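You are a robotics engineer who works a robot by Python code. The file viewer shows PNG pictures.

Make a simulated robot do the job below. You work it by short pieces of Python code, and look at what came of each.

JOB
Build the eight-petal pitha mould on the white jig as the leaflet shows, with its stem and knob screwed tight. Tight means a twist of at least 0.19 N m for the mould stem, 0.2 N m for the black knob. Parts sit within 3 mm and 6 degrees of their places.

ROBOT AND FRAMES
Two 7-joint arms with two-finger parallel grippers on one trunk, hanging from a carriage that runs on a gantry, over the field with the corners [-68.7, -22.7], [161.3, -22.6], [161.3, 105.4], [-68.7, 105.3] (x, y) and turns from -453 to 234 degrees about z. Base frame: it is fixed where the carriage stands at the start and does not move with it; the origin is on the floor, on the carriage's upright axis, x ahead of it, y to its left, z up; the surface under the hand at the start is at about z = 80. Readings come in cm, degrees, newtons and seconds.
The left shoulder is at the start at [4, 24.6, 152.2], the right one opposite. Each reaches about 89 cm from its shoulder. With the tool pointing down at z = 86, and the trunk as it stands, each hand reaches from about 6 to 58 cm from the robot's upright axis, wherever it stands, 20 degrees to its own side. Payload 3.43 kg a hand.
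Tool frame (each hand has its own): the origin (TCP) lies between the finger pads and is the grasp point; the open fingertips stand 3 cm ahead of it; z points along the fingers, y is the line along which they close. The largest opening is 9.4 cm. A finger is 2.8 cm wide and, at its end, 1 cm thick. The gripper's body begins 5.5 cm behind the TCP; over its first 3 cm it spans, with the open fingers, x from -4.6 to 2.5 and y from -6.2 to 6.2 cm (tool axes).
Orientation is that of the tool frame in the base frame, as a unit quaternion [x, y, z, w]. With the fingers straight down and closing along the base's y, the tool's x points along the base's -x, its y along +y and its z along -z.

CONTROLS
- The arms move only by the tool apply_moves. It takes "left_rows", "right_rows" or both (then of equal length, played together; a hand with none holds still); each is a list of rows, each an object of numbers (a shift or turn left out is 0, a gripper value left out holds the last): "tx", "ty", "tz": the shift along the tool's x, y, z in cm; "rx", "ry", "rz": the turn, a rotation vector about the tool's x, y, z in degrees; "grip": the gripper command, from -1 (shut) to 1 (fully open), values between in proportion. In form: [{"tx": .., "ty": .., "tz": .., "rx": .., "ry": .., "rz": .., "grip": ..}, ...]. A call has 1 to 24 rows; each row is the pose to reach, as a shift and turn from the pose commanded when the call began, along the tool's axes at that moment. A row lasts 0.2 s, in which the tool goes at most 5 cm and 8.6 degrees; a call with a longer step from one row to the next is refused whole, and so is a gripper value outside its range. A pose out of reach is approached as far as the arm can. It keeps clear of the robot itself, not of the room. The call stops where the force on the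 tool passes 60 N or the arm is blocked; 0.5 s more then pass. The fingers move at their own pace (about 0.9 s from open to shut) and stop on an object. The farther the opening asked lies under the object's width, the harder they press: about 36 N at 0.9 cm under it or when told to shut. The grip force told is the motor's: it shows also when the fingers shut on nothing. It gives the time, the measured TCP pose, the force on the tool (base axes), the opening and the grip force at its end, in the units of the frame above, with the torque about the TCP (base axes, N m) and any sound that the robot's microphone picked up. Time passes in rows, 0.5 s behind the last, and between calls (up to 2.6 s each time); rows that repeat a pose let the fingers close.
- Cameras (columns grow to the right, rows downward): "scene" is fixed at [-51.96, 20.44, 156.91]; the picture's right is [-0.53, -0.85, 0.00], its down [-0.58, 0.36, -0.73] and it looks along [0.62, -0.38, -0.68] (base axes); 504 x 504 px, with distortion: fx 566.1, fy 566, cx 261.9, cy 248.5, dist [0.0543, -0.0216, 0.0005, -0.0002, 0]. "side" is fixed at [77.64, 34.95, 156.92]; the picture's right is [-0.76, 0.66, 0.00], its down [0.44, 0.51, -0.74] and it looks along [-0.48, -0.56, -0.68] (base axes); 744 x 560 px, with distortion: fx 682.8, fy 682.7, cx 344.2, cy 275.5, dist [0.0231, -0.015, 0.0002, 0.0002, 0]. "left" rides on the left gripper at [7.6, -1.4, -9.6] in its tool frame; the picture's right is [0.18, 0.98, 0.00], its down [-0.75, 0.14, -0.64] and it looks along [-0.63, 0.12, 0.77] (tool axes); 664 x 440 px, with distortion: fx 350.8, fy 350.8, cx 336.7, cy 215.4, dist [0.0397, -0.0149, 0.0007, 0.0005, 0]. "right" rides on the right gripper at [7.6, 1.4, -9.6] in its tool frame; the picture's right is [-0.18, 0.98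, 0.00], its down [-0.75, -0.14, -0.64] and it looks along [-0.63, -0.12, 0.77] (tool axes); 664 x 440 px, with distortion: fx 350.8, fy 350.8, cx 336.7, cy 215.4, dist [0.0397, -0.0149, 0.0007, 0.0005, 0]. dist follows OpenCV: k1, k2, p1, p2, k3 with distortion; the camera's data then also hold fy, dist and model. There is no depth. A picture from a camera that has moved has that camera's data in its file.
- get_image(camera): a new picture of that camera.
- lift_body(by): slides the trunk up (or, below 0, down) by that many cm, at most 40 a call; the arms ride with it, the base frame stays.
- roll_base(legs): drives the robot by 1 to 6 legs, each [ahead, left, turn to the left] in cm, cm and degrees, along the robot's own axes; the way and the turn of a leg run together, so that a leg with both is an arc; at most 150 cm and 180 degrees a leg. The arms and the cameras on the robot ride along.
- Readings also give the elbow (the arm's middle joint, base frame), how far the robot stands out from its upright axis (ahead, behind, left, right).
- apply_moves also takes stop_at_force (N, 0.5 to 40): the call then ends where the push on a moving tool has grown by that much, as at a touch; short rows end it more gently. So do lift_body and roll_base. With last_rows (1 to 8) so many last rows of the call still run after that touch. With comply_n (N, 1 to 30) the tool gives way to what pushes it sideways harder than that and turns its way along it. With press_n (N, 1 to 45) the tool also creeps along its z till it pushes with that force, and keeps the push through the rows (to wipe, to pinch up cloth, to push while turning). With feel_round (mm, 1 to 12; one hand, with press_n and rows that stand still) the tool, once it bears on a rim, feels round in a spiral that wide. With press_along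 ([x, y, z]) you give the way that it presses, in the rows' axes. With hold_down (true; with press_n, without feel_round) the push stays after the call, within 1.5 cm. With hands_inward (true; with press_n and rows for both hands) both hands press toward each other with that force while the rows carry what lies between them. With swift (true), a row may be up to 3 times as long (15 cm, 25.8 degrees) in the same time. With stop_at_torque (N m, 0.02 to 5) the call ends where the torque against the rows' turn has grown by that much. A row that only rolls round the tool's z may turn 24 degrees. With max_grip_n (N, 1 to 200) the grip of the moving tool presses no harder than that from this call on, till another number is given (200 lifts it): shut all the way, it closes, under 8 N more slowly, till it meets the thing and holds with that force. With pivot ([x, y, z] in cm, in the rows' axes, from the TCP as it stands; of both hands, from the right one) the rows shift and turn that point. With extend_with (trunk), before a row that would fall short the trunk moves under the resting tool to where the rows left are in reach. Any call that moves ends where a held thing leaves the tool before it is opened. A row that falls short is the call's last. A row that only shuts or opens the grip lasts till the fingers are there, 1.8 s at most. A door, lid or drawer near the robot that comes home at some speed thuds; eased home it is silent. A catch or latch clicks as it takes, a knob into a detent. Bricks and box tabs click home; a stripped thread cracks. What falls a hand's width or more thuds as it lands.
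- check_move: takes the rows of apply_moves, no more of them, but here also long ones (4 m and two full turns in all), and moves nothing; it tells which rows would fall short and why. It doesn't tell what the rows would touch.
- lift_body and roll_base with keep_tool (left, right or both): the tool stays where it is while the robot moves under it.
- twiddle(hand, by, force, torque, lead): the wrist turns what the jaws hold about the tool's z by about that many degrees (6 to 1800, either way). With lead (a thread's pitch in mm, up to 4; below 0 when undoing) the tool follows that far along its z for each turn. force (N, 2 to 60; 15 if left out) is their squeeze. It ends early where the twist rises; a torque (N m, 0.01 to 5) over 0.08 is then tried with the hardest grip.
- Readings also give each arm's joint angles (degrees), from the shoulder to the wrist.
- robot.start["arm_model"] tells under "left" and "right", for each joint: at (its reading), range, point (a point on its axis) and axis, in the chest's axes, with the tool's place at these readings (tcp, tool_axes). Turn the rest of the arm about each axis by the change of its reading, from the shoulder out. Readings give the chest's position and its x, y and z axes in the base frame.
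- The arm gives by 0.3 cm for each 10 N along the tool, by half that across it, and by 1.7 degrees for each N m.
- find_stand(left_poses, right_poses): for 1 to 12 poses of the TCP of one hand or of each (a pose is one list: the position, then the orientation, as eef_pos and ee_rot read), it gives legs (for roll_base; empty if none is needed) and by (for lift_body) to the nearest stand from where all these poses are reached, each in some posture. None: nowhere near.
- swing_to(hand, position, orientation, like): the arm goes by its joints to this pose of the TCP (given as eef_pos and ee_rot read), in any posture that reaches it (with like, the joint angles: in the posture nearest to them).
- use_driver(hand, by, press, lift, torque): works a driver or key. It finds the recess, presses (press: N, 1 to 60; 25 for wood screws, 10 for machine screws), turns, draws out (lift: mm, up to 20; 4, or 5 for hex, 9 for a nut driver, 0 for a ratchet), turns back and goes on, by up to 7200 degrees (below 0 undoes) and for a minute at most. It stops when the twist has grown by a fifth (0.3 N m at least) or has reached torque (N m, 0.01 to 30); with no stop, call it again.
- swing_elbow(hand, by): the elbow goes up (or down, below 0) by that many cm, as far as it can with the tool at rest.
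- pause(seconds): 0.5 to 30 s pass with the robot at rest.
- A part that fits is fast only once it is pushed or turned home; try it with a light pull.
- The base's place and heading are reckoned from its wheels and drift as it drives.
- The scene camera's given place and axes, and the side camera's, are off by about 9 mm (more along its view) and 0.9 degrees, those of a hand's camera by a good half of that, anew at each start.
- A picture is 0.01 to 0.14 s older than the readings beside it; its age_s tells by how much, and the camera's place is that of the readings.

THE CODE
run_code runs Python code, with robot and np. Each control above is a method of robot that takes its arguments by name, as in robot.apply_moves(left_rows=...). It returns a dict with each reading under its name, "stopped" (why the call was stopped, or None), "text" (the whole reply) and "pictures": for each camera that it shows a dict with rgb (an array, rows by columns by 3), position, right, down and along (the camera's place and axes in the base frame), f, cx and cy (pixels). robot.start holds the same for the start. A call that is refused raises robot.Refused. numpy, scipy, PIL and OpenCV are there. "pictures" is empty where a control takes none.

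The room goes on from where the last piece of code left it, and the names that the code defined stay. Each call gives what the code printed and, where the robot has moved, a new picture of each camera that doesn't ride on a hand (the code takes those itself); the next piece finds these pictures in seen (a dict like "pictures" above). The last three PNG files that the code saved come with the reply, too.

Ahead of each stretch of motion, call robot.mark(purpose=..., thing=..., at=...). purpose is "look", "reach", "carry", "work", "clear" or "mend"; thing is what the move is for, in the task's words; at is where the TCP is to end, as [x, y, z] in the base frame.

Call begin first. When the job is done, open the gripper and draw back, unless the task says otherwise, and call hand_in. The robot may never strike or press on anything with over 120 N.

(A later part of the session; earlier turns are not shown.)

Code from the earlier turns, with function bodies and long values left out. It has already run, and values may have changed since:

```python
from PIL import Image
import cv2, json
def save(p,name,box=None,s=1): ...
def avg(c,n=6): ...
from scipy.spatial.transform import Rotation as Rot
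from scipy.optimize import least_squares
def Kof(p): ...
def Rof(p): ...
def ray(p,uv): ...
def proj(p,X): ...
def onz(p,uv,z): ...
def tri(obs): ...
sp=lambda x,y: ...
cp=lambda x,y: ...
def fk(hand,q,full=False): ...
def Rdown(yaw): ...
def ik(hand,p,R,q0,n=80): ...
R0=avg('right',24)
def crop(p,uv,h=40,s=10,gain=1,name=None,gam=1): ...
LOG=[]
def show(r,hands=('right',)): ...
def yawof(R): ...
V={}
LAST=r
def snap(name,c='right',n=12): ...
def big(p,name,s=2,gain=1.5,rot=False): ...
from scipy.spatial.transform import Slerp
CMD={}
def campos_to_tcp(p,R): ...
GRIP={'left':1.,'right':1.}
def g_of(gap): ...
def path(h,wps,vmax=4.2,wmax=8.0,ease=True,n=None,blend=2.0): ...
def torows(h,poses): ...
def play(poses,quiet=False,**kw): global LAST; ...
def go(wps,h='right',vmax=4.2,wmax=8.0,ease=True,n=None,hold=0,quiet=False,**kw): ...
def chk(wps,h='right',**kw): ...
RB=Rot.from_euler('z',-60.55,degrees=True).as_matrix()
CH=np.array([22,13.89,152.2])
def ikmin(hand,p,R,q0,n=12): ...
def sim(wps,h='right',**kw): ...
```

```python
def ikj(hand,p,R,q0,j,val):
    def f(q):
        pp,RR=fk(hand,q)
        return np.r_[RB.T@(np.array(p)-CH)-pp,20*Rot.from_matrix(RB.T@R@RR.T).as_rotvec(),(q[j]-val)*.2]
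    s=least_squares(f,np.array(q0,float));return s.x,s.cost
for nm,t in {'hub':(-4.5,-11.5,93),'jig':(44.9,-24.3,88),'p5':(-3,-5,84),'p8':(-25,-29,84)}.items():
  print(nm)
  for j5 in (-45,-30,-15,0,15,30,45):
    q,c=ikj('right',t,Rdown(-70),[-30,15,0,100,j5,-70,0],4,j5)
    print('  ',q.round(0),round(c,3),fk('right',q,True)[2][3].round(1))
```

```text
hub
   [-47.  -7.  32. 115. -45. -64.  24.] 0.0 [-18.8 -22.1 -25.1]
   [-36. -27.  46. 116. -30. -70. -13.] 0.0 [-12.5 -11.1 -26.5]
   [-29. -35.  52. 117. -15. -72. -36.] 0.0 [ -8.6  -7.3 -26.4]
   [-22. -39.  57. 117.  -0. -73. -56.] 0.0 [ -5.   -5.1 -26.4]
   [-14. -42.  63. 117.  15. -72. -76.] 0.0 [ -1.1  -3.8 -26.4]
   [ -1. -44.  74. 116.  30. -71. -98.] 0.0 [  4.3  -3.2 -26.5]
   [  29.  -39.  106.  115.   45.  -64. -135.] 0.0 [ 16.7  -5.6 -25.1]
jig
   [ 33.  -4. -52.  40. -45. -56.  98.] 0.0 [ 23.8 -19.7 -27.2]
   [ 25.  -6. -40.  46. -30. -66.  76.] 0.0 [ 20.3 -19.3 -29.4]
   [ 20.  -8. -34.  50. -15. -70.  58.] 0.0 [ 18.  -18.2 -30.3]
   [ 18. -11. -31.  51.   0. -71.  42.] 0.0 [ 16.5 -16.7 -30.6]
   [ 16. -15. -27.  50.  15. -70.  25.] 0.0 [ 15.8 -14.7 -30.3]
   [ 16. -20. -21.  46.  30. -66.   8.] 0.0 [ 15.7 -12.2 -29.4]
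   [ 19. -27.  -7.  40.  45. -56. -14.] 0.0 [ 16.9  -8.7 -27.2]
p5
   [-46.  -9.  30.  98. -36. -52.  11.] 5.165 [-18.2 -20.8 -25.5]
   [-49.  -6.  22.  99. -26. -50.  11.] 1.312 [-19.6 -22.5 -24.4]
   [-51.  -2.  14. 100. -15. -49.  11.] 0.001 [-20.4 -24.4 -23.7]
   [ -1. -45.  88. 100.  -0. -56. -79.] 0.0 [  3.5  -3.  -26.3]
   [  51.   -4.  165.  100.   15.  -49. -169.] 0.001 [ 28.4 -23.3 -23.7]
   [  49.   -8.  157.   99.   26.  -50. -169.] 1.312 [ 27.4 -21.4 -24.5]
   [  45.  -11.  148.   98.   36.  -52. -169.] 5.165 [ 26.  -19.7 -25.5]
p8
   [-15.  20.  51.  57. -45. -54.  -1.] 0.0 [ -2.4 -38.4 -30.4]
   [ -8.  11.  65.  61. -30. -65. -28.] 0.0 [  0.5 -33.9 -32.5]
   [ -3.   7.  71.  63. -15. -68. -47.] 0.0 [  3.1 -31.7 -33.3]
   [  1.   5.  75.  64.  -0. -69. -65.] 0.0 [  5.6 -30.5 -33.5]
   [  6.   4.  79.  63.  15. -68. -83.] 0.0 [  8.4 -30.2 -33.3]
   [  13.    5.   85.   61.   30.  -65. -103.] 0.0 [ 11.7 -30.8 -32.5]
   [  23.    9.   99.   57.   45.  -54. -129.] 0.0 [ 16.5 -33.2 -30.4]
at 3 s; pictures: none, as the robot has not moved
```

```python
tg={'hub':(-3.2,-13,85),'hubhi':(-3.2,-11,93),'p5':(-3,-5,84),'w1':(22,-4.5,83),'jig':(44.9,-24.3,85),'jig+':(49,-26,85),'jigtop':(44.9,-24.3,108),'p8':(-25,-29,83),'cap':(5.6,-42,83),'stem':(-12,-32.5,104),'p1':(30,-35,83)}
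RB0,CH0=RB.copy(),CH.copy()
for bx,by,hd,dz in [(32,15,-90,-5),(30,17,-85,-5),(28,21,-75,-5),(34,12,-95,-4)]:
    RB=Rot.from_euler('z',hd,degrees=True).as_matrix();CH=np.array([bx,by,152.2+dz]);print(bx,by,hd,dz)
    for nm,t in tg.items():
        s=''
        for j5 in (-25,0,25):
            q,c=ikj('right',t,Rdown(-90),[0,10,0,80,j5,-70,0],4,j5)
            s+=f" | {' '.join('%4d'%x for x in q)} e{c:.1f} {fk('right',q,True)[2][3][:2].round(0)}"
        print('  %6s'%nm,s)
RB,CH=RB0,CH0
```

```text
32 15 -90 -5
     hub  |  -19   -2   22   97  -25  -77    2 e0.0 [ -4. -24.] |  -18   -7   22   98    0  -78  -23 e0.0 [ -4. -21.] |  -15  -12   22   97   25  -77  -49 e0.0 [ -2. -19.]
   hubhi  |  -20  -13   31  114  -25  -90   -8 e0.0 [ -5. -18.] |  -23  -10   23  115    0  -89  -25 e0.0 [ -7. -20.] |  -23   -7   16  114   25  -90  -42 e0.0 [ -7. -21.]
      p5  |  -30   -6   25  103  -25  -71   -1 e0.0 [-11. -22.] |  -26  -16   29  103    0  -73  -32 e0.0 [ -8. -17.] |  -19  -24   34  103   25  -71  -64 e0.0 [ -4. -12.]
      w1  |  -11   24  -46   98  -25  -71   74 e0.0 [ -0. -37.] |  -19   17  -40   99    0  -73   43 e0.0 [ -5. -33.] |  -25    8  -35   98   25  -71   11 e0.0 [ -8. -28.]
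     jig  |   25  -16  -49   40  -25  -67   74 e0.0 [ 20. -13.] |   19  -19  -43   44    0  -71   46 e0.0 [ 17. -11.] |   17  -25  -36   40   25  -67   19 e0.0 [15. -8.]
    jig+  |   38  -30  -51   10  -24  -52   76 e0.2 [23. -5.] |   35  -33  -37   10    0  -56   48 e0.0 [22. -5.] |   33  -36  -22   10   24  -52   20 e0.2 [21. -3.]
  jigtop  |   14  -21  -35   85  -25 -111   63 e0.0 [ 14. -11.] |   16  -17  -44   86    0 -110   46 e0.0 [ 15. -13.] |   21  -14  -53   85   25 -111   30 e0.0 [ 17. -14.]
      p8  |   23   25   23   31  -25  -61  -10 e0.0 [ 19. -40.] |   24   18   35   36    0  -66  -38 e0.0 [ 19. -37.] |   31   15   44   31   25  -61  -67 e0.0 [ 22. -36.]
     cap  |   45    5  -16   10  -24  -50   27 e0.0 [ 30. -27.] |   36    1    1   25    0  -61   -1 e0.0 [ 27. -25.] |   45   -2   19   10   24  -50  -31 e0.0 [ 30. -24.]
    stem  |   17    2   32   90  -25 -107   -7 e0.0 [ 17. -28.] |   14    6   23   91    0 -106  -24 e0.0 [ 15. -30.] |   13   11   13   90   25 -107  -40 e0.0 [ 15. -32.]
      p1  |   32   -8  -33   32  -25  -61   55 e0.0 [ 24. -18.] |   26  -12  -23   37    0  -66   26 e0.0 [ 21. -16.] |   27  -19  -11   32   25  -61   -2 e0.0 [ 21. -13.]
30 17 -85 -5
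     hub  |  -20   -3   24   98  -25  -77    5 e0.0 [ -5. -24.] |  -19   -8   24   99    0  -78  -20 e0.0 [ -4. -21.] |  -15  -13   24   98   25  -77  -46 e0.0 [ -2. -18.]
   hubhi  |  -21  -14   32  115  -25  -89   -5 e0.0 [ -6. -18.] |  -24  -11   24  116    0  -89  -22 e0.0 [ -7. -19.] |  -24   -8   17  115   25  -89  -39 e0.0 [ -7. -21.]
      p5  |  -31   -6   25  103  -25  -70    3 e0.0 [-11. -22.] |  -27  -17   29  104    0  -72  -29 e0.0 [ -9. -16.] |  -19  -26   36  103   25  -70  -61 e0.0 [ -4. -11.]
      w1  |  -11   22  -44   97  -25  -72   77 e0.0 [ -0. -36.] |  -19   16  -38   98    0  -73   46 e0.0 [ -5. -32.] |  -23    7  -34   97   25  -72   15 e0.0 [ -7. -27.]
     jig  |   29  -17  -46   34  -25  -65   75 e0.0 [ 22. -12.] |   23  -20  -38   39    0  -69   48 e0.0 [ 18. -11.] |   21  -26  -30   34   25  -65   20 e0.0 [17. -8.]
    jig+  |   40  -28  -48   10  -23  -52   77 e0.9 [24. -7.] |   37  -30  -33   10    0  -55   49 e0.4 [23. -6.] |   35  -34  -18   10   23  -52   21 e0.9 [22. -5.]
  jigtop  |   17  -21  -30   82  -25 -110   64 e0.0 [ 16. -11.] |   19  -17  -40   83    0 -109   48 e0.0 [ 17. -13.] |   23  -14  -48   82   25 -110   31 e0.0 [ 19. -14.]
      p8  |   18   24   30   37  -25  -64   -9 e0.0 [ 16. -40.] |   20   17   39   41    0  -68  -37 e0.0 [ 17. -37.] |   27   14   47   37   25  -64  -66 e0.0 [ 20. -35.]
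     cap  |   42    8  -12   15  -25  -53   29 e0.0 [ 29. -29.] |   35    3    4   26    0  -62    0 e0.0 [ 26. -27.] |   42   -1   20   15   25  -53  -29 e0.0 [ 29. -25.]
    stem  |   16    2   36   91  -25 -108   -6 e0.0 [ 16. -28.] |   12    6   26   92    0 -107  -22 e0.0 [ 14. -30.] |   11   11   17   91   25 -108  -38 e0.0 [ 14. -32.]
      p1  |   35   -7  -31   28  -25  -59   56 e0.0 [ 25. -19.] |   29  -11  -19   33    0  -65   27 e0.0 [ 23. -17.] |   31  -18   -6   28   25  -59   -1 e0.0 [ 23. -13.]
28 21 -75 -5
     hub  |  -19   -6   32   98  -25  -77    6 e0.0 [ -5. -22.] |  -17  -11   32   99    0  -78  -19 e0.0 [ -4. -19.] |  -13  -16   33   98   25  -77  -45 e0.0 [ -1. -17.]
   hubhi  |  -19  -17   40  115  -25  -89   -3 e0.0 [ -5. -16.] |  -22  -15   33  116    0  -89  -21 e0.0 [ -6. -17.] |  -23  -12   25  115   25  -89  -38 e0.0 [ -7. -19.]
      p5  |  -31  -10   32  104  -25  -70    5 e0.0 [-11. -20.] |  -25  -21   37  104    0  -72  -27 e0.0 [ -8. -14.] |  -15  -29   45  104   25  -70  -60 e0.0 [ -2. -10.]
      w1  |  -14   20  -34   97  -25  -72   78 e0.0 [ -2. -35.] |  -20   12  -30   98    0  -73   47 e0.0 [ -5. -31.] |  -24    4  -26   97   25  -72   17 e0.0 [ -7. -26.]
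     jig  |   33  -13  -37   32  -25  -64   76 e0.0 [ 24. -15.] |   27  -16  -29   37    0  -68   48 e0.0 [ 21. -13.] |   27  -23  -19   32   25  -64   20 e0.0 [ 21. -10.]
    jig+  |   44  -21  -40   10  -23  -51   77 e1.2 [ 27. -10.] |   41  -24  -25   10    0  -55   49 e0.6 [26. -9.] |   40  -28   -9   10   23  -51   22 e1.2 [25. -8.]
  jigtop  |   21  -18  -21   81  -25 -109   65 e0.0 [ 18. -13.] |   22  -14  -30   82    0 -109   48 e0.0 [ 19. -15.] |   25  -11  -39   81   25 -109   31 e0.0 [ 20. -16.]
      p8  |   12   26   41   39  -25  -64   -8 e0.0 [ 13. -41.] |   16   19   49   43    0  -68  -37 e0.0 [ 15. -38.] |   23   17   56   39   25  -64  -65 e0.0 [ 18. -37.]
     cap  |   39   14   -4   18  -25  -54   29 e0.0 [ 27. -33.] |   34    8   12   27    0  -62    0 e0.0 [ 25. -30.] |   41    4   26   17   25  -54  -29 e0.0 [ 28. -29.]
    stem  |   15    4   45   92  -25 -108   -6 e0.0 [ 15. -30.] |   11    8   35   93    0 -107  -21 e0.0 [ 13. -31.] |    9   13   26   92   25 -108  -37 e0.0 [ 12. -34.]
      p1  |   36   -2  -23   26  -25  -59   57 e0.0 [ 27. -22.] |   31   -7  -11   32    0  -64   28 e0.0 [ 24. -20.] |   34  -13    2   26   25  -59    0 e0.0 [ 25. -17.]
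34 12 -95 -4
     hub  |  -19    0   21   95  -25  -75    0 e0.0 [ -4. -25.] |  -17   -7   21   96    0  -76  -28 e0.0 [ -4. -21.] |  -14  -12   23   95   25  -75  -55 e0.0 [ -1. -18.]
   hubhi  |  -21  -12   29  112  -25  -88  -12 e0.0 [ -6. -19.] |  -22  -10   23  113    0  -88  -30 e0.0 [ -6. -20.] |  -22   -7   16  112   25  -88  -48 e0.0 [ -6. -21.]
      p5  |  -29   -4   24  100  -25  -70   -5 e0.0 [-10. -23.] |  -25  -15   30  101    0  -71  -38 e0.0 [ -8. -17.] |  -16  -24   37  100   25  -70  -71 e0.0 [ -3. -12.]
      w1  |   -8   28  -53   98  -25  -68   76 e0.0 [  1. -38.] |  -20   20  -42   99    0  -70   41 e0.0 [ -5. -34.] |  -28    8  -34   98   25  -68    6 e0.0 [-10. -28.]
     jig  |   21  -15  -54   44  -25  -68   73 e0.0 [ 18. -13.] |   15  -18  -48   48    0  -71   46 e0.0 [ 14. -12.] |   11  -24  -42   44   25  -68   18 e0.0 [12. -9.]
    jig+  |   35  -32  -57   10  -24  -52   77 e0.0 [21. -4.] |   24  -28  -46   25    0  -62   47 e0.0 [18. -6.] |   28  -38  -27   10   24  -52   18 e0.0 [19. -3.]
  jigtop  |    9  -20  -40   88  -25 -111   61 e0.0 [ 12. -11.] |   13  -15  -49   89    0 -110   46 e0.0 [ 13. -13.] |   18  -13  -58   88   25 -111   30 e0.0 [ 16. -14.]
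      p8  |   32   27   13   17  -25  -53  -10 e0.0 [ 22. -41.] |   28   19   31   27    0  -61  -41 e0.0 [ 22. -37.] |   37   18   44   16   25  -53  -71 e0.0 [ 25. -37.]
     cap  |   44    3  -19   10  -24  -49   26 e0.0 [ 30. -26.] |   36    0    0   24    0  -60   -3 e0.0 [ 26. -24.] |   44   -5   17   10   24  -49  -34 e0.0 [ 30. -23.]
    stem  |   16    1   29   89  -25 -106   -9 e0.0 [ 16. -27.] |   14    5   20   90    0 -105  -26 e0.0 [ 15. -29.] |   13   10   11   89   25 -106  -42 e0.0 [ 15. -31.]
      p1  |   29   -8  -37   36  -25  -62   54 e0.0 [ 22. -18.] |   23  -12  -27   40    0  -66   24 e0.0 [ 19. -16.] |   23  -20  -15   35   25  -62   -4 e0.0 [ 19. -12.]
at 3 s; pictures: none, as the robot has not moved
```

```python
def jpath(h,q0,q1,n=8):
    for t in np.linspace(0,1,n+1):
        p,R=fk(h,np.array(q0)*(1-t)+np.array(q1)*t); R=RB@R
        print((RB@p+CH).round(1),R[:,2].round(2))
def swing(pos,yaw,like,h='right'):
    global LAST
    R=Rdown(yaw) if np.isscalar(yaw) else yaw
    r=robot.swing_to(hand=h,position=[float(x) for x in pos],orientation=[float(x) for x in Rot.from_matrix(R).as_quat()],like=[float(x) for x in like])
    LAST=r;LOG.append(r);CMD[h]=[np.array(pos,float),R];show(r,(h,));print('  err',np.array(r[h+'_eef_pos'])-CMD[h][0],r['trunk travel left (down, up)']);return r
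q1,c=ikj('right',(-4,-11.5,92),Rdown(-70),[-47,-7,32,115,-45,-64,24],1,-2);print(q1,c)
jpath('right',LAST['right_joint angles'],q1)
robot.mark(purpose='clear',thing='white jig',at=[58,5,102])
go([((58,5,102),-60.58)],'left')
```

```text
[-48.224  -2.     26.462 113.522 -41.195 -61.765  27.403] 2.421132006962109e-28
[  7.5 -22.5 102.4] [ 0. -0. -1.]
[  5.3 -23.1 101.1] [-0.07 -0.03 -1.  ]
[  3.3 -23.4  99.8] [-0.13 -0.06 -0.99]
[  1.6 -23.1  98.4] [-0.15 -0.09 -0.98]
[  0.1 -22.2  96.9] [-0.16 -0.1  -0.98]
[ -1.2 -20.7  95.4] [-0.15 -0.1  -0.98]
[ -2.2 -18.4  94. ] [-0.11 -0.09 -0.99]
[ -3.2 -15.3  92.8] [-0.06 -0.06 -1.  ]
[ -4.  -11.5  92. ] [ 0.  0. -1.]
t=6.0 stopped=None
 left pos=[58.07, 4.94, 102.11] yaw=-60.51 z=[ 0.  0. -1.] F=[-0.4, -0.2, -1.0] T=[0.01, -0.02, 0.04] gap=9.39 gf=0.0 q=[-29.8, 5.8, -5.4, 124.4, 29.7, -94.8, -22.0] 
  ["left joints allow a turn about the tool's z of: [160.0, -210.0]"]
  cmd [ 58.   5. 102.] err [ 0.07 -0.06  0.11] trunk [-67.5, 10.6]
at 6 s; pictures: scene, side
```

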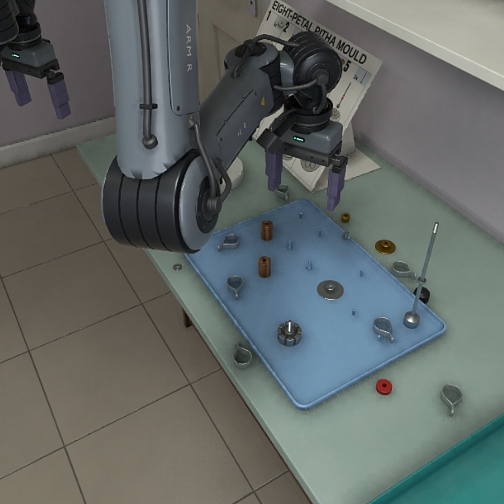

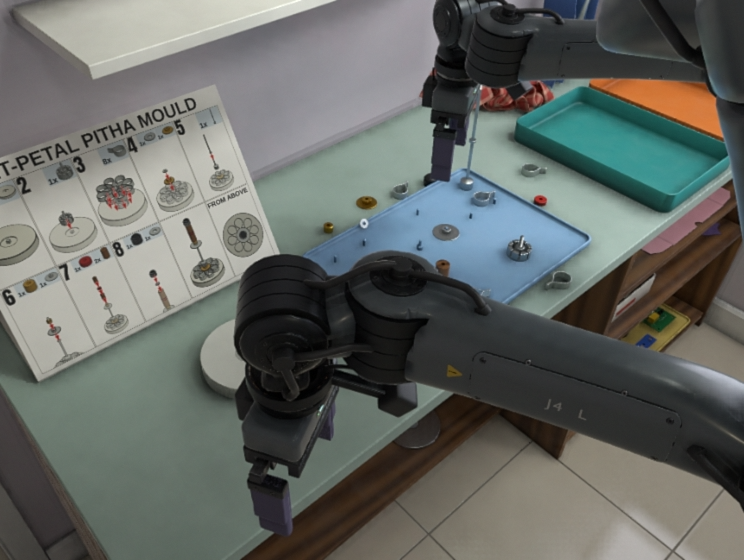

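```python
robot.mark(purpose='reach',thing='hub',at=[-4,-11.5,92])
swing((-4,-11.5,92),-70,q1)
big(snap('r2'),'r.png',gain=1.2)
uv=proj(V['r2'],(-3.2,-13,82));print(uv);crop(V['r2'],uv,55,9,1.4,'a.png')
```

```text
t=8.8 stopped=None
 right pos=[-4.03, -11.5, 91.93] yaw=-69.96 z=[-0.     0.003 -1.   ] F=[0.6, 0.6, 1.1] T=[-0.01, 0.0, -0.01] gap=9.41 gf=0.1 q=[-48.2, -2.0, 26.6, 113.5, -41.7, -61.8, 27.6] 
  []
  err [-0.03  0.   -0.07] [-67.5, 10.6]
[348.113 125.403]
at 9 s; pictures: scene, side, r.png, a.png
```

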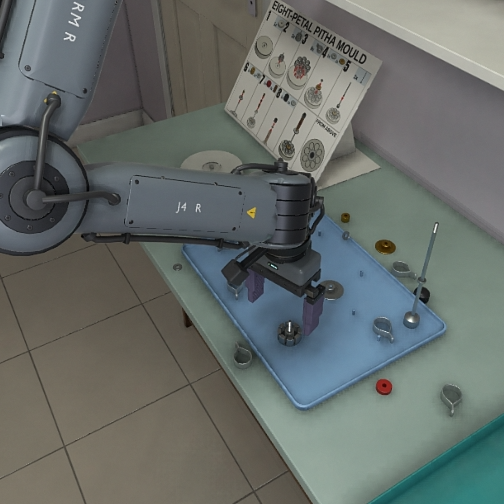

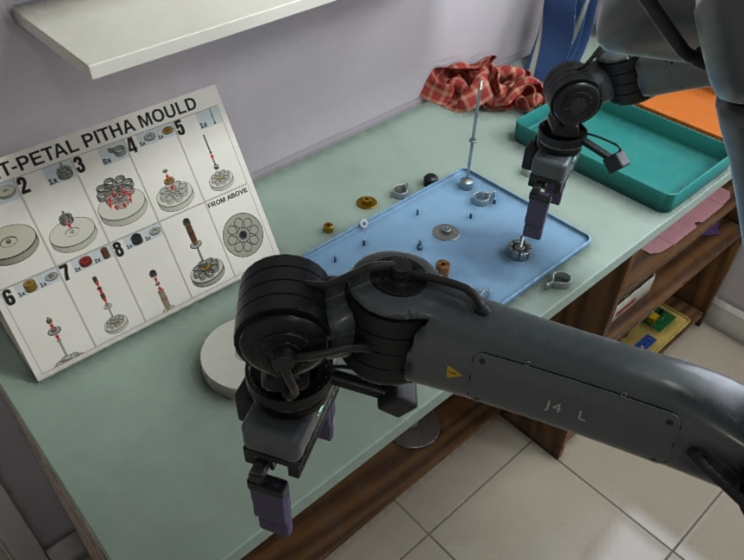

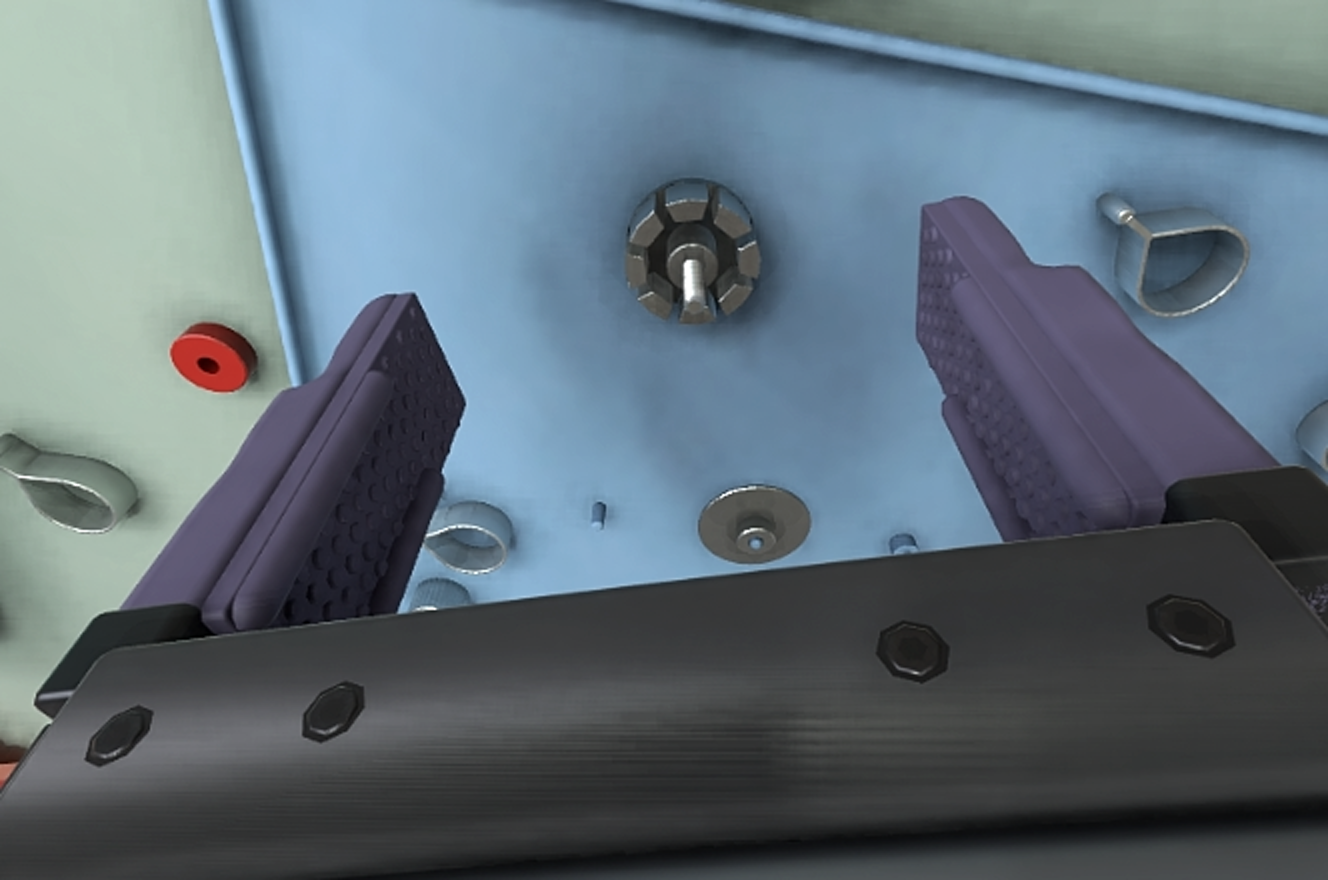

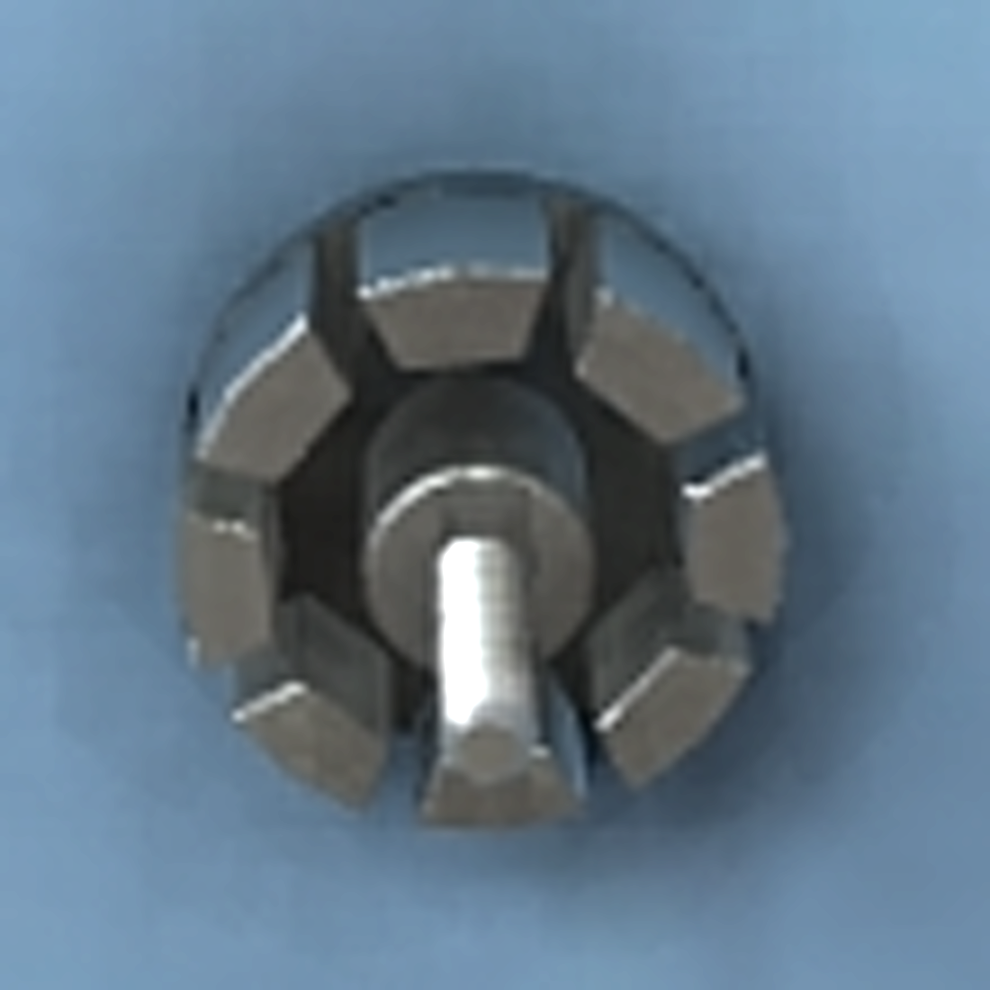

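```python
def fkw(q,h='right'):
    p,R=fk(h,q);return RB@p+CH,RB@R
for n in ('r1','r2'):
    v=V[n];p,R=fkw(v['q']);Rq=Rot.from_quat(v['quat']).as_matrix()
    print(n,'fk',p,'read',v['tcp'],'cam',campos_to_tcp(v,Rq),'cmd',v.get('cmd',[0])[0])
    print('  rot fk-read',Rot.from_matrix(R@Rq.T).as_rotvec(degrees=True)); print(Rq.T@Rof(v)); print(R.T@Rof(v))
Rtc0=Rot.from_matrix([Rot.from_quat(V[n]['quat']).as_matrix().T@Rof(V[n]) for n in('r1','r2')]+[Rdown(0).T@Rof(R0)]).mean().as_matrix()
ttc0=np.array([7.6,1.4,-9.6])
def camat(v,p,R,d=np.zeros(6)):
    Rc=R@Rtc0@Rot.from_rotvec(d[3:],degrees=True).as_matrix()
    q=dict(v);q['position']=p+R@(ttc0+d[:3]);q['right'],q['down'],q['along']=Rc.T;return q
ct=camat(V['r2'],np.zeros(3),np.eye(3))
for uv in [(460.5,102.5),(458.5,170),(207,146.5),(232.5,202)]: print(onz(ct,uv,3.0))
save(np.vstack([np.hstack([crop(V['r2'],(466,110),25,12,1.5),crop(V['r2'],(465,180),25,12,1.5)]),np.hstack([crop(V['r2'],(200,155),25,12,1.5),crop(V['r2'],(225,205),25,12,1.5)])]),'a.png')
```

```text
r1 fk [  7.501 -22.527 102.444] read [  7.61 -22.6  102.42] cam [  7.408 -22.428 102.318] cmd 0
  rot fk-read [-0.088 -0.1    0.148]
[[-0.186 -0.753 -0.631]
 [ 0.983 -0.144 -0.117]
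 [-0.002 -0.642  0.767]]
[[-0.188 -0.754 -0.629]
 [ 0.982 -0.145 -0.12 ]
 [-0.001 -0.64   0.768]]
r2 fk [ -4.014 -11.431  92.01 ] read [ -4.03 -11.5   91.93] cam [ -4.155 -11.483  91.958] cmd [ -4.  -11.5  92. ]
  rot fk-read [-0.007 -0.08   0.105]
[[-0.184 -0.752 -0.633]
 [ 0.983 -0.142 -0.117]
 [-0.002 -0.644  0.765]]
[[-0.186 -0.752 -0.632]
 [ 0.983 -0.142 -0.119]
 [-0.    -0.643  0.766]]
[1.695 4.928 3.   ]
[-1.275  4.966  3.   ]
[ 1.726 -4.967  3.   ]
[-1.12  -5.017  3.   ]
at 9 s; pictures: a.png
```

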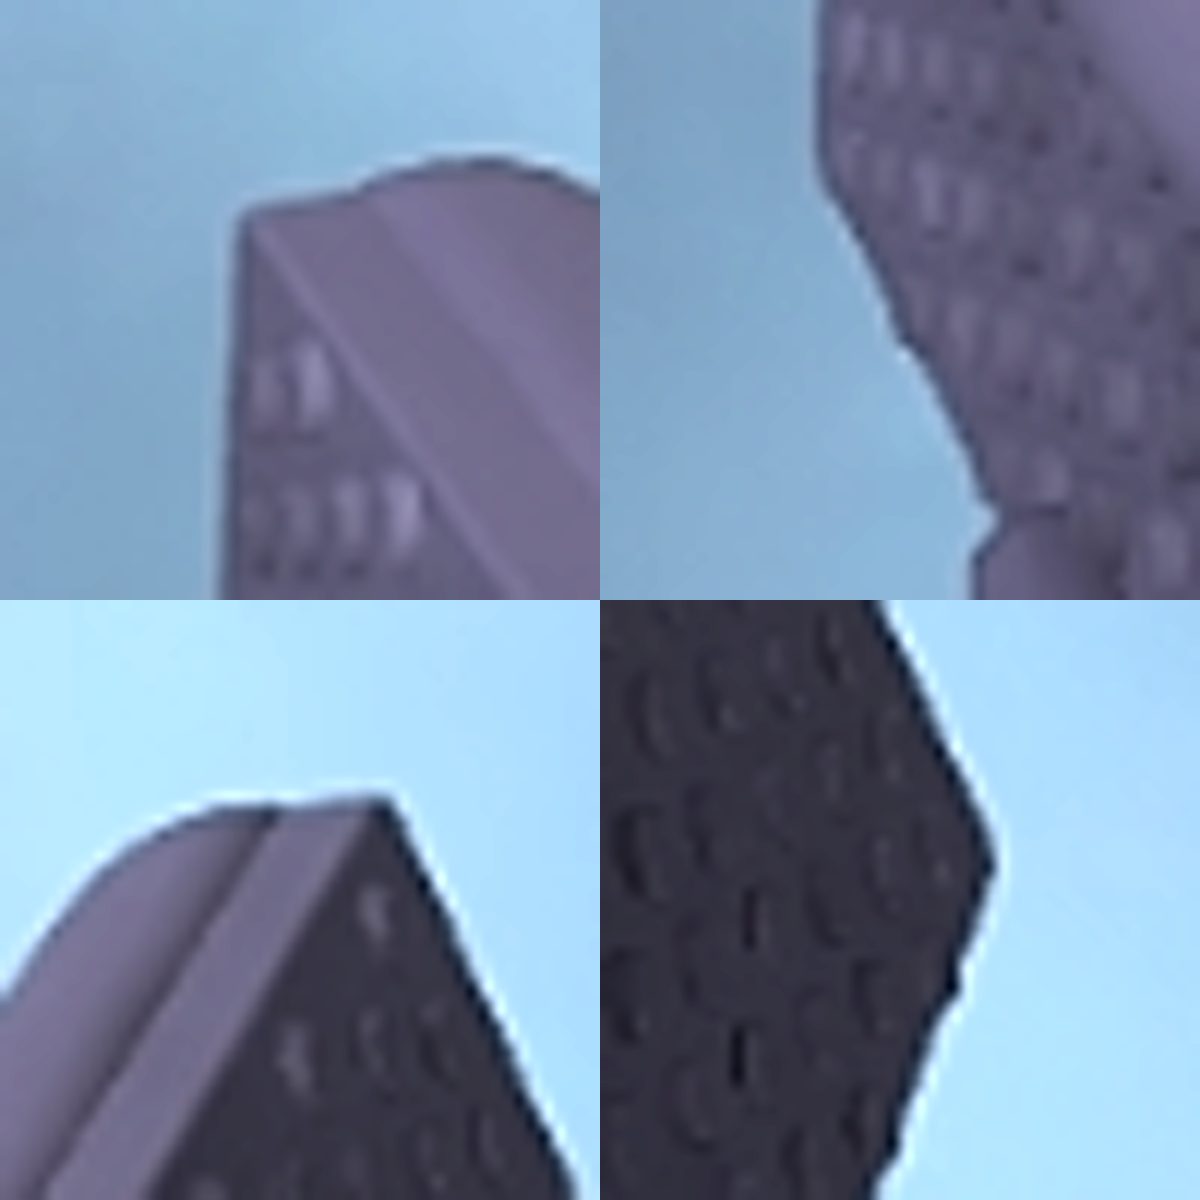

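```python
from scipy.ndimage import map_coordinates, gaussian_filter1d
def samp(img,P_):
    return np.stack([map_coordinates(img[...,c],[P_[...,1],P_[...,0]],order=3,mode='nearest',prefilter=False) for c in range(3)],-1)
from scipy.ndimage import spline_filter
def coef(v):
    if 'coef' not in v:
        a=v.get('f32',v['rgb'].astype(np.float32))
        v['coef']=np.stack([spline_filter(a[...,c].astype(float),3,mode='nearest') for c in range(3)],-1)
    return v['coef']
def edges(v,P_,Nn,rng=2.5,sign=0,w=None,sig=0):
    """subpixel strongest edge along normals. sign=+1: brighter along normal"""
    t=np.arange(-rng-.5,rng+.51,.1);S=P_[:,None,:]+t[None,:,None]*Nn[:,None,:]
    T_=np.c_[-Nn[:,1],Nn[:,0]][:,None,:]
    I=(samp(coef(v),S)*2+samp(coef(v),S+.7*T_)+samp(coef(v),S-.7*T_))/4
    G=(I[:,10:]-I[:,:-10]);tt=t[5:-5]
    g=np.linalg.norm(G,axis=2)/1.73 if sign==0 else sign*(G@(np.ones(3)/3 if w is None else np.array(w,float)))
    gg=g*np.exp(-tt**2/(2*sig**2)) if sig else g
    i=gg.argmax(1)
    if sig:
        for k in range(len(i)):
            while 0<i[k]<len(tt)-1 and max(g[k,i[k]-1],g[k,i[k]+1])>g[k,i[k]]: i[k]+= 1 if g[k,i[k]+1]>g[k,i[k]-1] else -1
    ok=(i>0)&(i<len(tt)-1);ii=np.clip(i,1,len(tt)-2);k=np.arange(len(i))
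    a,b,c=g[k,ii-1],g[k,ii],g[k,ii+1];off=np.clip(.5*(a-c)/(a-2*b+c-1e-9),-1,1)
    return P_+Nn*(tt[ii]+.1*off)[:,None],np.where(ok,b,0)
def segedge(v,a,b,n=30,rng=2.5):
    a=np.array(a,float);b=np.array(b,float);P_=a+(b-a)*np.linspace(0,1,n)[:,None];d=(b-a)/np.linalg.norm(b-a)
    E,s=edges(v,P_,np.tile([-d[1],d[0]],(n,1)),rng);return E[s>4]
def draw(v,sets,name=None,box=None,s=2,gain=1.3):
    a=np.clip(v['rgb']*gain,0,255).astype(np.uint8);x0=y0=0
    if box is not None:
        box=[int(round(x)) for x in box];a=np.array(Image.fromarray(a).crop(box));x0,y0=box[:2]
    a=cv2.resize(a,None,fx=s,fy=s,interpolation=cv2.INTER_CUBIC)
    cols=[(255,0,0),(0,255,0),(0,80,255),(255,255,0),(255,0,255),(0,255,255)]
    for k,P_ in enumerate(sets):
        for u,w in np.reshape(P_,(-1,2)):
            cv2.circle(a,(int(round(((u-x0+.5)*s-.5)*16)),int(round(((w-y0+.5)*s-.5)*16))),20,cols[k%6],-1,cv2.LINE_AA,4)
    if name: Image.fromarray(a).save(name)
    return a
v=V['r2']
TL={'palm':segedge(v,(225,302.5),(490,272.5),60),
 'px+':segedge(v,(460.2,106),(458,165)),'px-':segedge(v,(209,150),(230.5,197)),
 'pz+far':segedge(v,(459.5,173),(470.5,194),15),'pz-far':segedge(v,(231.5,205),(222.5,232),15),
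 'pz+near':segedge(v,(463,106),(477,129),15,1.5),'pz-near':segedge(v,(204,152),(189,181),15,1.5)}
draw(v,list(TL.values()),'a.png')
save(np.vstack([np.hstack([crop(v,(59,367),25,12,2.5),crop(v,(166,355),25,12,2.5)]),np.hstack([crop(v,(456,325),25,12,2.5),crop(v,(595,312),25,12,2.5)])]),'b.png')
```

```text
at 9 s; pictures: a.png, b.png
```

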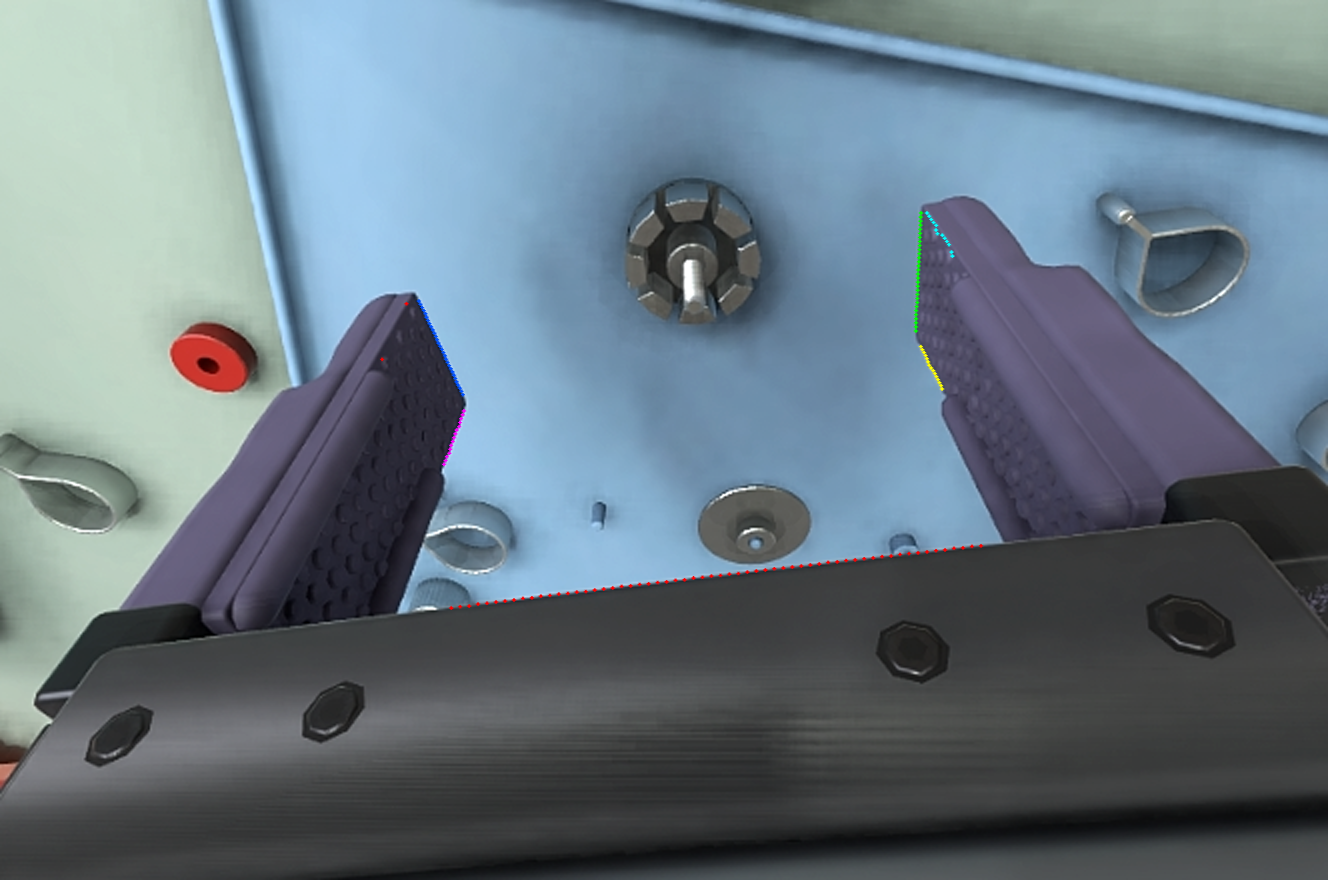

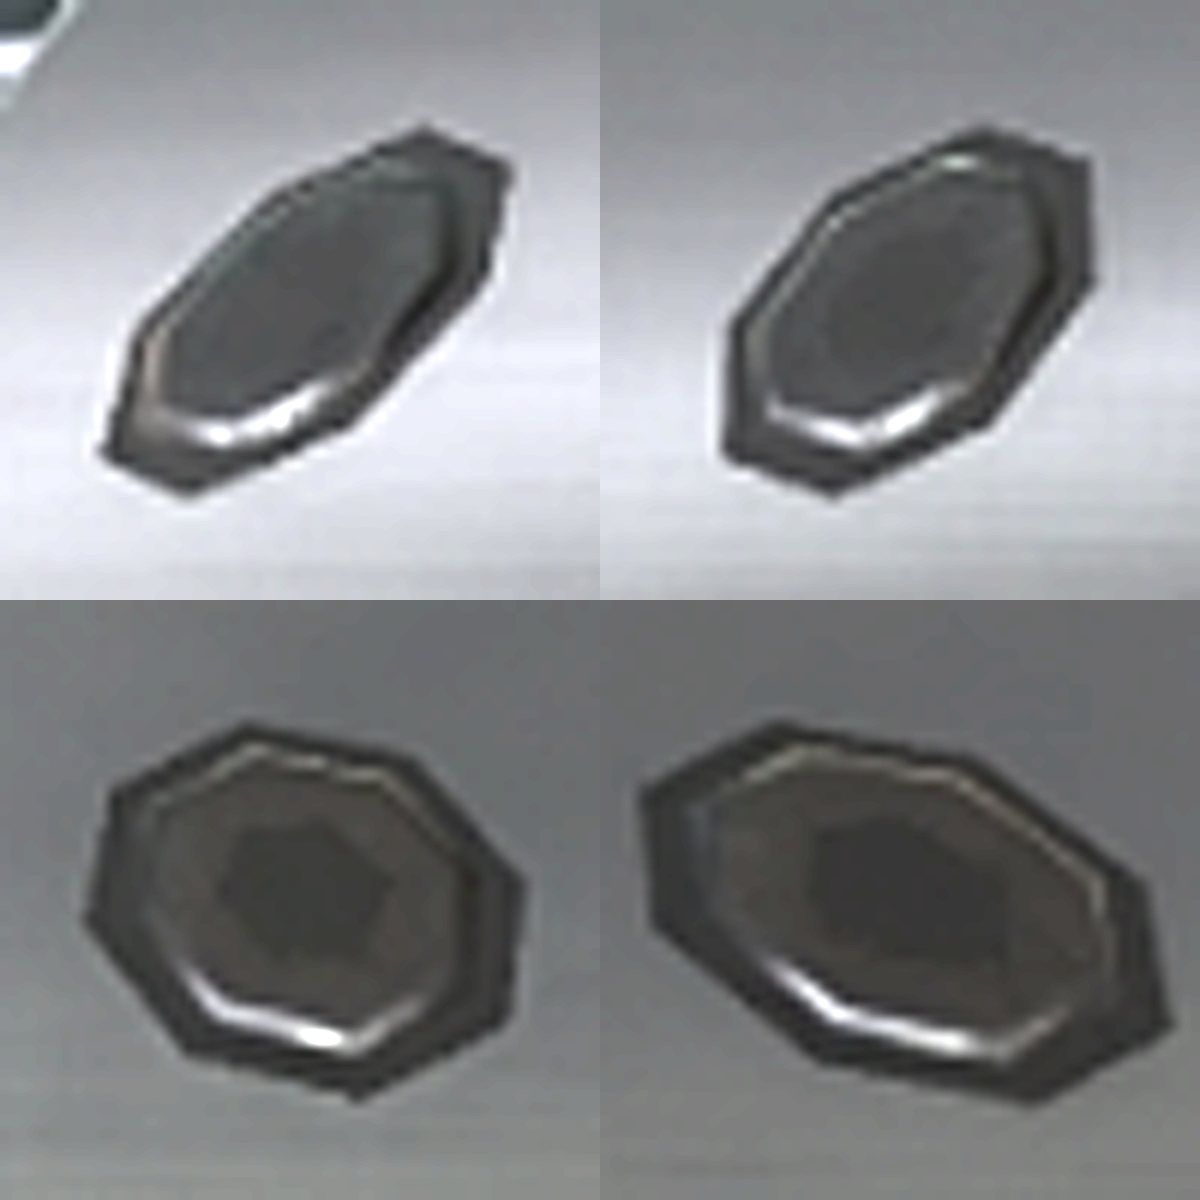

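```python
SCR=np.array([(59.15,367.4),(166.2,355.55),(455.9,325.1),(594.6,312.15)])
def lineres(c,E,p0,d):
    n=np.cross(np.array(p0)-c['position'],d);n/=np.linalg.norm(n);return ray(c,E)@n*350
def toolres(d,e):
    # e: palm x,z ; screws x,z,a,b ; pad halfwidth, halfgap
    c=camat(V['r2'],np.zeros(3),np.eye(3),d);o=[]
    o.append(lineres(c,TL['palm'],(2.5,0,e[0]),(0,1,0))/np.sqrt(len(TL['palm']))*3)
    o.append((proj(c,[(2.5,y,e[1]) for y in(-e[3],-e[2],e[2],e[3])])-SCR).ravel()/.3)
    w,g=e[4],e[5]
    for k,p0,dd in [('px+',(0,g,3),(1,0,0)),('px-',(0,-g,3),(1,0,0)),('pz+far',(-w,g,0),(0,0,1)),('pz-far',(-w,-g,0),(0,0,1))]:
        o.append(lineres(c,TL[k],p0,dd)/np.sqrt(len(TL[k]))*3)
    o.append((proj(c,[(w,g,3),(w,-g,3)])-np.array([(460.4,102.2),(207.0,145.8)])).ravel()/.5)
    o.append([(w-1.4)/.02,(g-4.7)/.02]);o.append(d[:3]/.5);o.append(d[3:]/.5)
    return np.concatenate(o)
s=least_squares(lambda x:toolres(x[:6],x[6:]),np.r_[np.zeros(6),-5.5,-6,2,4,1.4,4.7])
print(s.x,s.cost,np.sqrt(np.diag(np.linalg.inv(s.jac.T@s.jac))));print(s.fun[60:68]*.3,s.fun[-12:])
D=s.x[:6].copy();E_=s.x[6:].copy()
def pose(v):
    if 'pose' in v: return v['pose']
    p,R=fkw(v['q']);Rq=Rot.from_quat(v['quat']).as_matrix();Rc=Rof(v)@Rtc0.T
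    Rm=Rot.from_matrix([Rq,Rc]).mean().as_matrix()
    return np.average([p,v['tcp'],campos_to_tcp(v,Rm)],0,[2,1,1]),Rm
def cam(n,d=None):
    v=V[n] if isinstance(n,str) else n;coef(v);return camat(v,*pose(v),D if d is None else d)
def circ(c,r,n=72,R=None,a0=0,a1=360):
    a=np.radians(np.linspace(a0,a1,n,endpoint=False));X=np.c_[np.cos(a),np.sin(a),0*a]*r
    return np.array(c)+(X if R is None else X@R.T)
for nm,(a,b) in {'guard':((258,56.5),(378,271.7)),'peg':((172,25),(299,261))}.items():
    print(nm,tri([(cam('r1'),a),(cam('r2'),b)]),tri([(cam('r1',np.zeros(6)),a),(cam('r2',np.zeros(6)),b)]))
```

```text
[-0.585 -0.129  0.589 -0.191  0.412 -0.16  -5.441 -6.271  2.135  3.89   1.361  4.718] 5.855501414873472 [0.056 0.023 0.066 0.283 0.061 0.063 0.054 0.054 0.023 0.041 0.012 0.019]
[-0.082  0.155  0.047 -0.146  0.046 -0.074 -0.065  0.063] [ 0.219 -0.275 -0.395 -0.358 -1.926  0.876 -1.17  -0.258  1.177 -0.381  0.825 -0.32 ]
guard (array([  2.077, -25.823,  81.679]), [np.float64(0.07119563322432058), np.float64(0.0711956332243216)]) (array([  1.721, -25.155,  82.266]), [np.float64(0.04465664619379555), np.float64(0.044656646193790346)])
peg (array([ -4.501, -25.842,  81.457]), [np.float64(0.0819474464066563), np.float64(0.08194744640666655)]) (array([ -4.84 , -25.121,  82.088]), [np.float64(0.04525840062493771), np.float64(0.045258400624942366)])
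at 9 s; pictures: none, as the robot has not moved
```

```python
def selfmask(c,uv):
    """True where pixel is not covered by palm (fingers handled by caller)"""
    return (uv[:,1]<302.5-(uv[:,0]-225)*0.1132-3)&(uv[:,0]>3)&(uv[:,0]<660)&(uv[:,1]>3)
def fit(model,x0,cams,rngs=(4,2.5,1.5,1.2),prior=None,free=None,mask=None,minS=4,fs=.3,verbose=True):
    """model(x,ci)-> list of (X Nx3, T Nx3, sign). cams: list of cams (or callable x->list)"""
    x=np.array(x0,float);free=np.arange(len(x)) if free is None else np.array(free)
    getc=cams if callable(cams) else (lambda x:cams)
    for rng in rngs:
        obs=[]
        for ci,c in enumerate(getc(x)):
            o=[]
            for X,T,sg in model(x,ci):
                P_=proj(c,X);Q=proj(c,X+.01*T)-P_;Q/=np.linalg.norm(Q,axis=1)[:,None]+1e-12;Nn=np.c_[-Q[:,1],Q[:,0]]
                E,s=edges(c,P_,Nn,rng,sg);ok=(s>minS)
                if c.get('cam')=='right': ok&=selfmask(c,P_)
                if mask: ok&=mask(ci,P_)
                o.append((E,Nn,ok))
            obs.append(o)
        def f(z):
            y=x.copy();y[free]=z;o=[]
            for ci,c in enumerate(getc(y)):
                for (X,T,sg),(E,Nn,ok) in zip(model(y,ci),obs[ci]):
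                    o.append(((proj(c,X)-E)*Nn).sum(1)[ok])
            if prior: o.append(np.array(prior(y))*fs)
            return np.concatenate(o)
        s=least_squares(f,x[free],loss='cauchy',f_scale=fs,x_scale=1.);x[free]=s.x
    if verbose: print('fit',x,'n',len(s.fun),'med',np.median(np.abs(s.fun)).round(3))
    fit.obs=obs;fit.res=s.fun
    return x
def circT(c,r,n=60,a0=0,a1=360,R=None,sg=0):
    a=np.radians(np.linspace(a0,a1,n,endpoint=(a1-a0<360)));X=np.c_[np.cos(a),np.sin(a),0*a];T=np.c_[-np.sin(a),np.cos(a),0*a]
    if R is not None: X=X@R.T;T=T@R.T
    return np.array(c)+r*X,T,sg
def segT(a,b,n=6,sg=0,m=.15):
    a=np.array(a,float);b=np.array(b,float);t=np.linspace(m,1-m,n)[:,None];return a+(b-a)*t,np.tile((b-a)/np.linalg.norm(b-a),(n,1)),sg
def over(model,x,cams,name='a.png',W=700,pad=10,gain=1.4,cols=2):
    ims=[]
    for ci,c in enumerate(cams):
        P_=np.vstack([proj(c,X) for X,T,sg in model(x,ci)]);lo=P_.min(0);hi=P_.max(0);m=(lo+hi)/2;h=int((hi-lo).max()/2+pad)
        s=max(1,int(W/(2*h)));m=m.round()
        a=draw(c,[P_],None,(m[0]-h,m[1]-h,m[0]+h,m[1]+h),s,gain);b=np.zeros((W,W,3),np.uint8);b[:a.shape[0],:a.shape[1]]=a[:W,:W];ims.append(b)
    while len(ims)%cols and len(ims)>1: ims.append(np.zeros_like(ims[0]))
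    im=np.vstack([np.hstack(ims[i:i+cols]) for i in range(0,len(ims),cols)])
    if name: Image.fromarray(im).save(name)
    return im
def azim(c,X): return np.degrees(np.arctan2(c['position'][1]-X[1],c['position'][0]-X[0]))
cs=[cam('r1'),cam('r2')]
def mguard(x,ci):
    a=azim(cs[ci],x)
    return [circT((x[0],x[1],x[2]),x[3],50,a+80,a+280),circT((x[0],x[1],x[4]),x[3],30,a-70,a+70),circT((x[0],x[1],x[5]),x[6],30)]
xg=fit(mguard,[2.05,-25.8,80.9,2.55,80.75,81.5,.8],cs);over(mguard,xg,cs)
c=cam('r2');o=lambda x,y:(348-55+(x+.5)/9-.5,125-55+(y+.5)/9-.5)
for z in (81.5,82,82.5):
    Pt=np.array([onz(c,o(*p),z) for p in [(360,295),(548,273),(603,292),(745,405),(765,460),(775,620),(750,668),(637,792),(583,815),(420,827),(363,812),(234,717),(195,665),(190,525),(197,458),(305,318)]])
    A=np.c_[2*Pt[:,:2],np.ones(len(Pt))];w=np.linalg.lstsq(A,(Pt[:,:2]**2).sum(1),rcond=None)[0];print(z,w[:2],np.sqrt(w[2]+w[0]**2+w[1]**2))
print(np.degrees(np.arctan2(Pt[:,1]-w[1],Pt[:,0]-w[0]))%45)
```

```text
fit [  2.096 -25.797  80.812   2.388  80.718  81.515   0.759] n 189 med 0.238
81.5 [ -2.933 -14.05 ] 2.0409036915670336
82 [ -2.992 -13.804] 1.9885821074097723
82.5 [ -3.052 -13.558] 1.9362605232524814
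[32.712 43.915 33.491 43.907 32.329 43.919 32.942 43.261 31.597 43.593 31.656 43.161 29.905  0.388 31.833 43.267]
at 9 s; pictures: a.png
```

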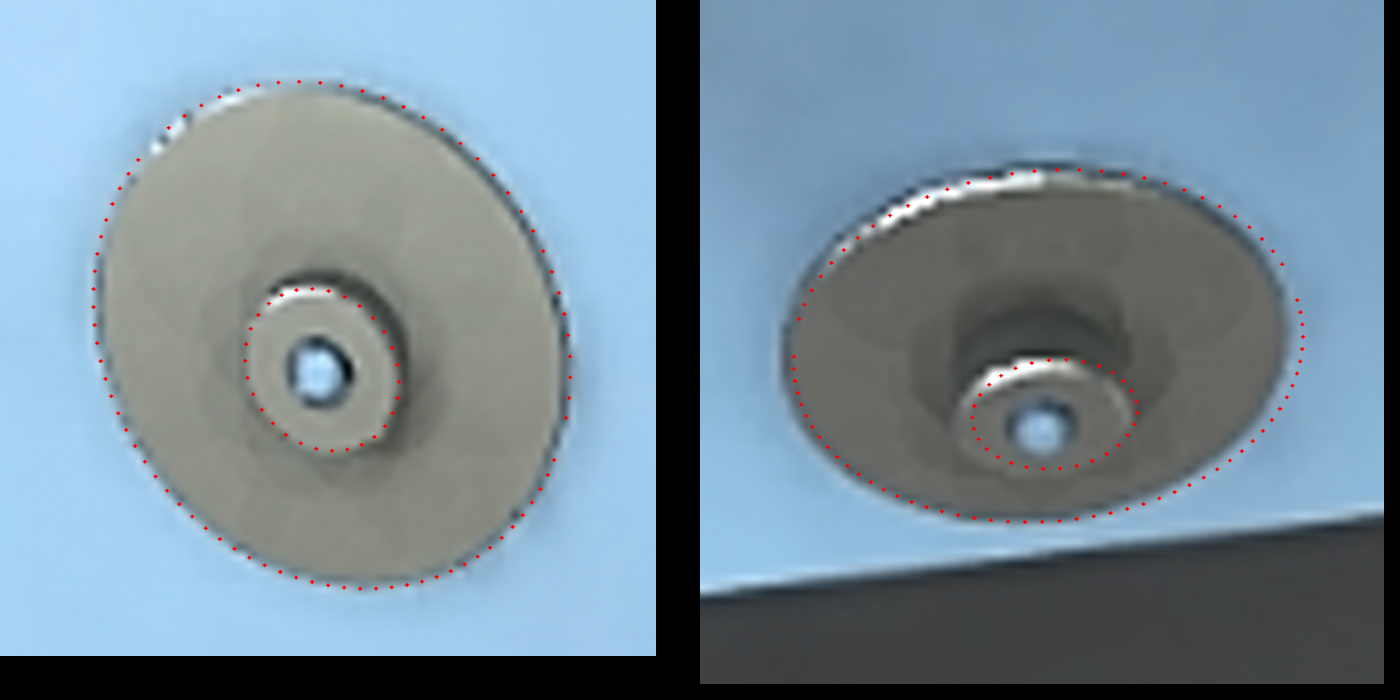

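```python
robot.mark(purpose='reach',thing='hub',at=[-3.0,-13.8,84.3])
wp=[((-3.0,-13.8,88),-74.7,6.5),((-3.0,-13.8,84.4),-74.7,5.6)]
chk(wp,vmax=2.2)
go(wp,vmax=2.2)
v=snap('r3');big(v,'r.png',gain=1.2);c=cam('r3');print(pose(v)[0],fkw(v['q'])[0])
uv=proj(c,(-3,-13.8,82));print(uv);crop(v,uv,80,7,1.4,'a.png')
```

```text
6 every row is in reach
t=10.4 stopped=stopped in row 6 (right hand): the force on the tool passed its limit at 66 N (the readings are from after the stop); the commanded pose is now the measured one
 right pos=[-3.05, -14.19, 87.37] yaw=-75.05 z=[-0.039 -0.011 -0.999] F=[0.9, 0.2, -0.4] T=[0.0, 0.01, 0.0] gap=5.74 gf=0.0 q=[-43.0, 2.6, 18.4, 104.2, -25.2, -60.9, 24.7] 
  ["right joints allow a turn about the tool's z of: [30.0, -280.0]", 'stops so far: 1, the hardest at 66 N', 'stopped in row 6 (right hand): the force on the tool passed its limit at 66 N (the readings are from after the stop); the commanded pose is now the measured one']
  cmd [ -3.05 -14.19  87.37] err [0. 0. 0.] trunk [-67.6, 10.5]
[ -2.981 -14.161  87.391] [ -2.999 -14.129  87.457]
[340.083 120.588]
at 10 s; hardest force stop 66 N; pictures: scene, side, r.png, a.png
```

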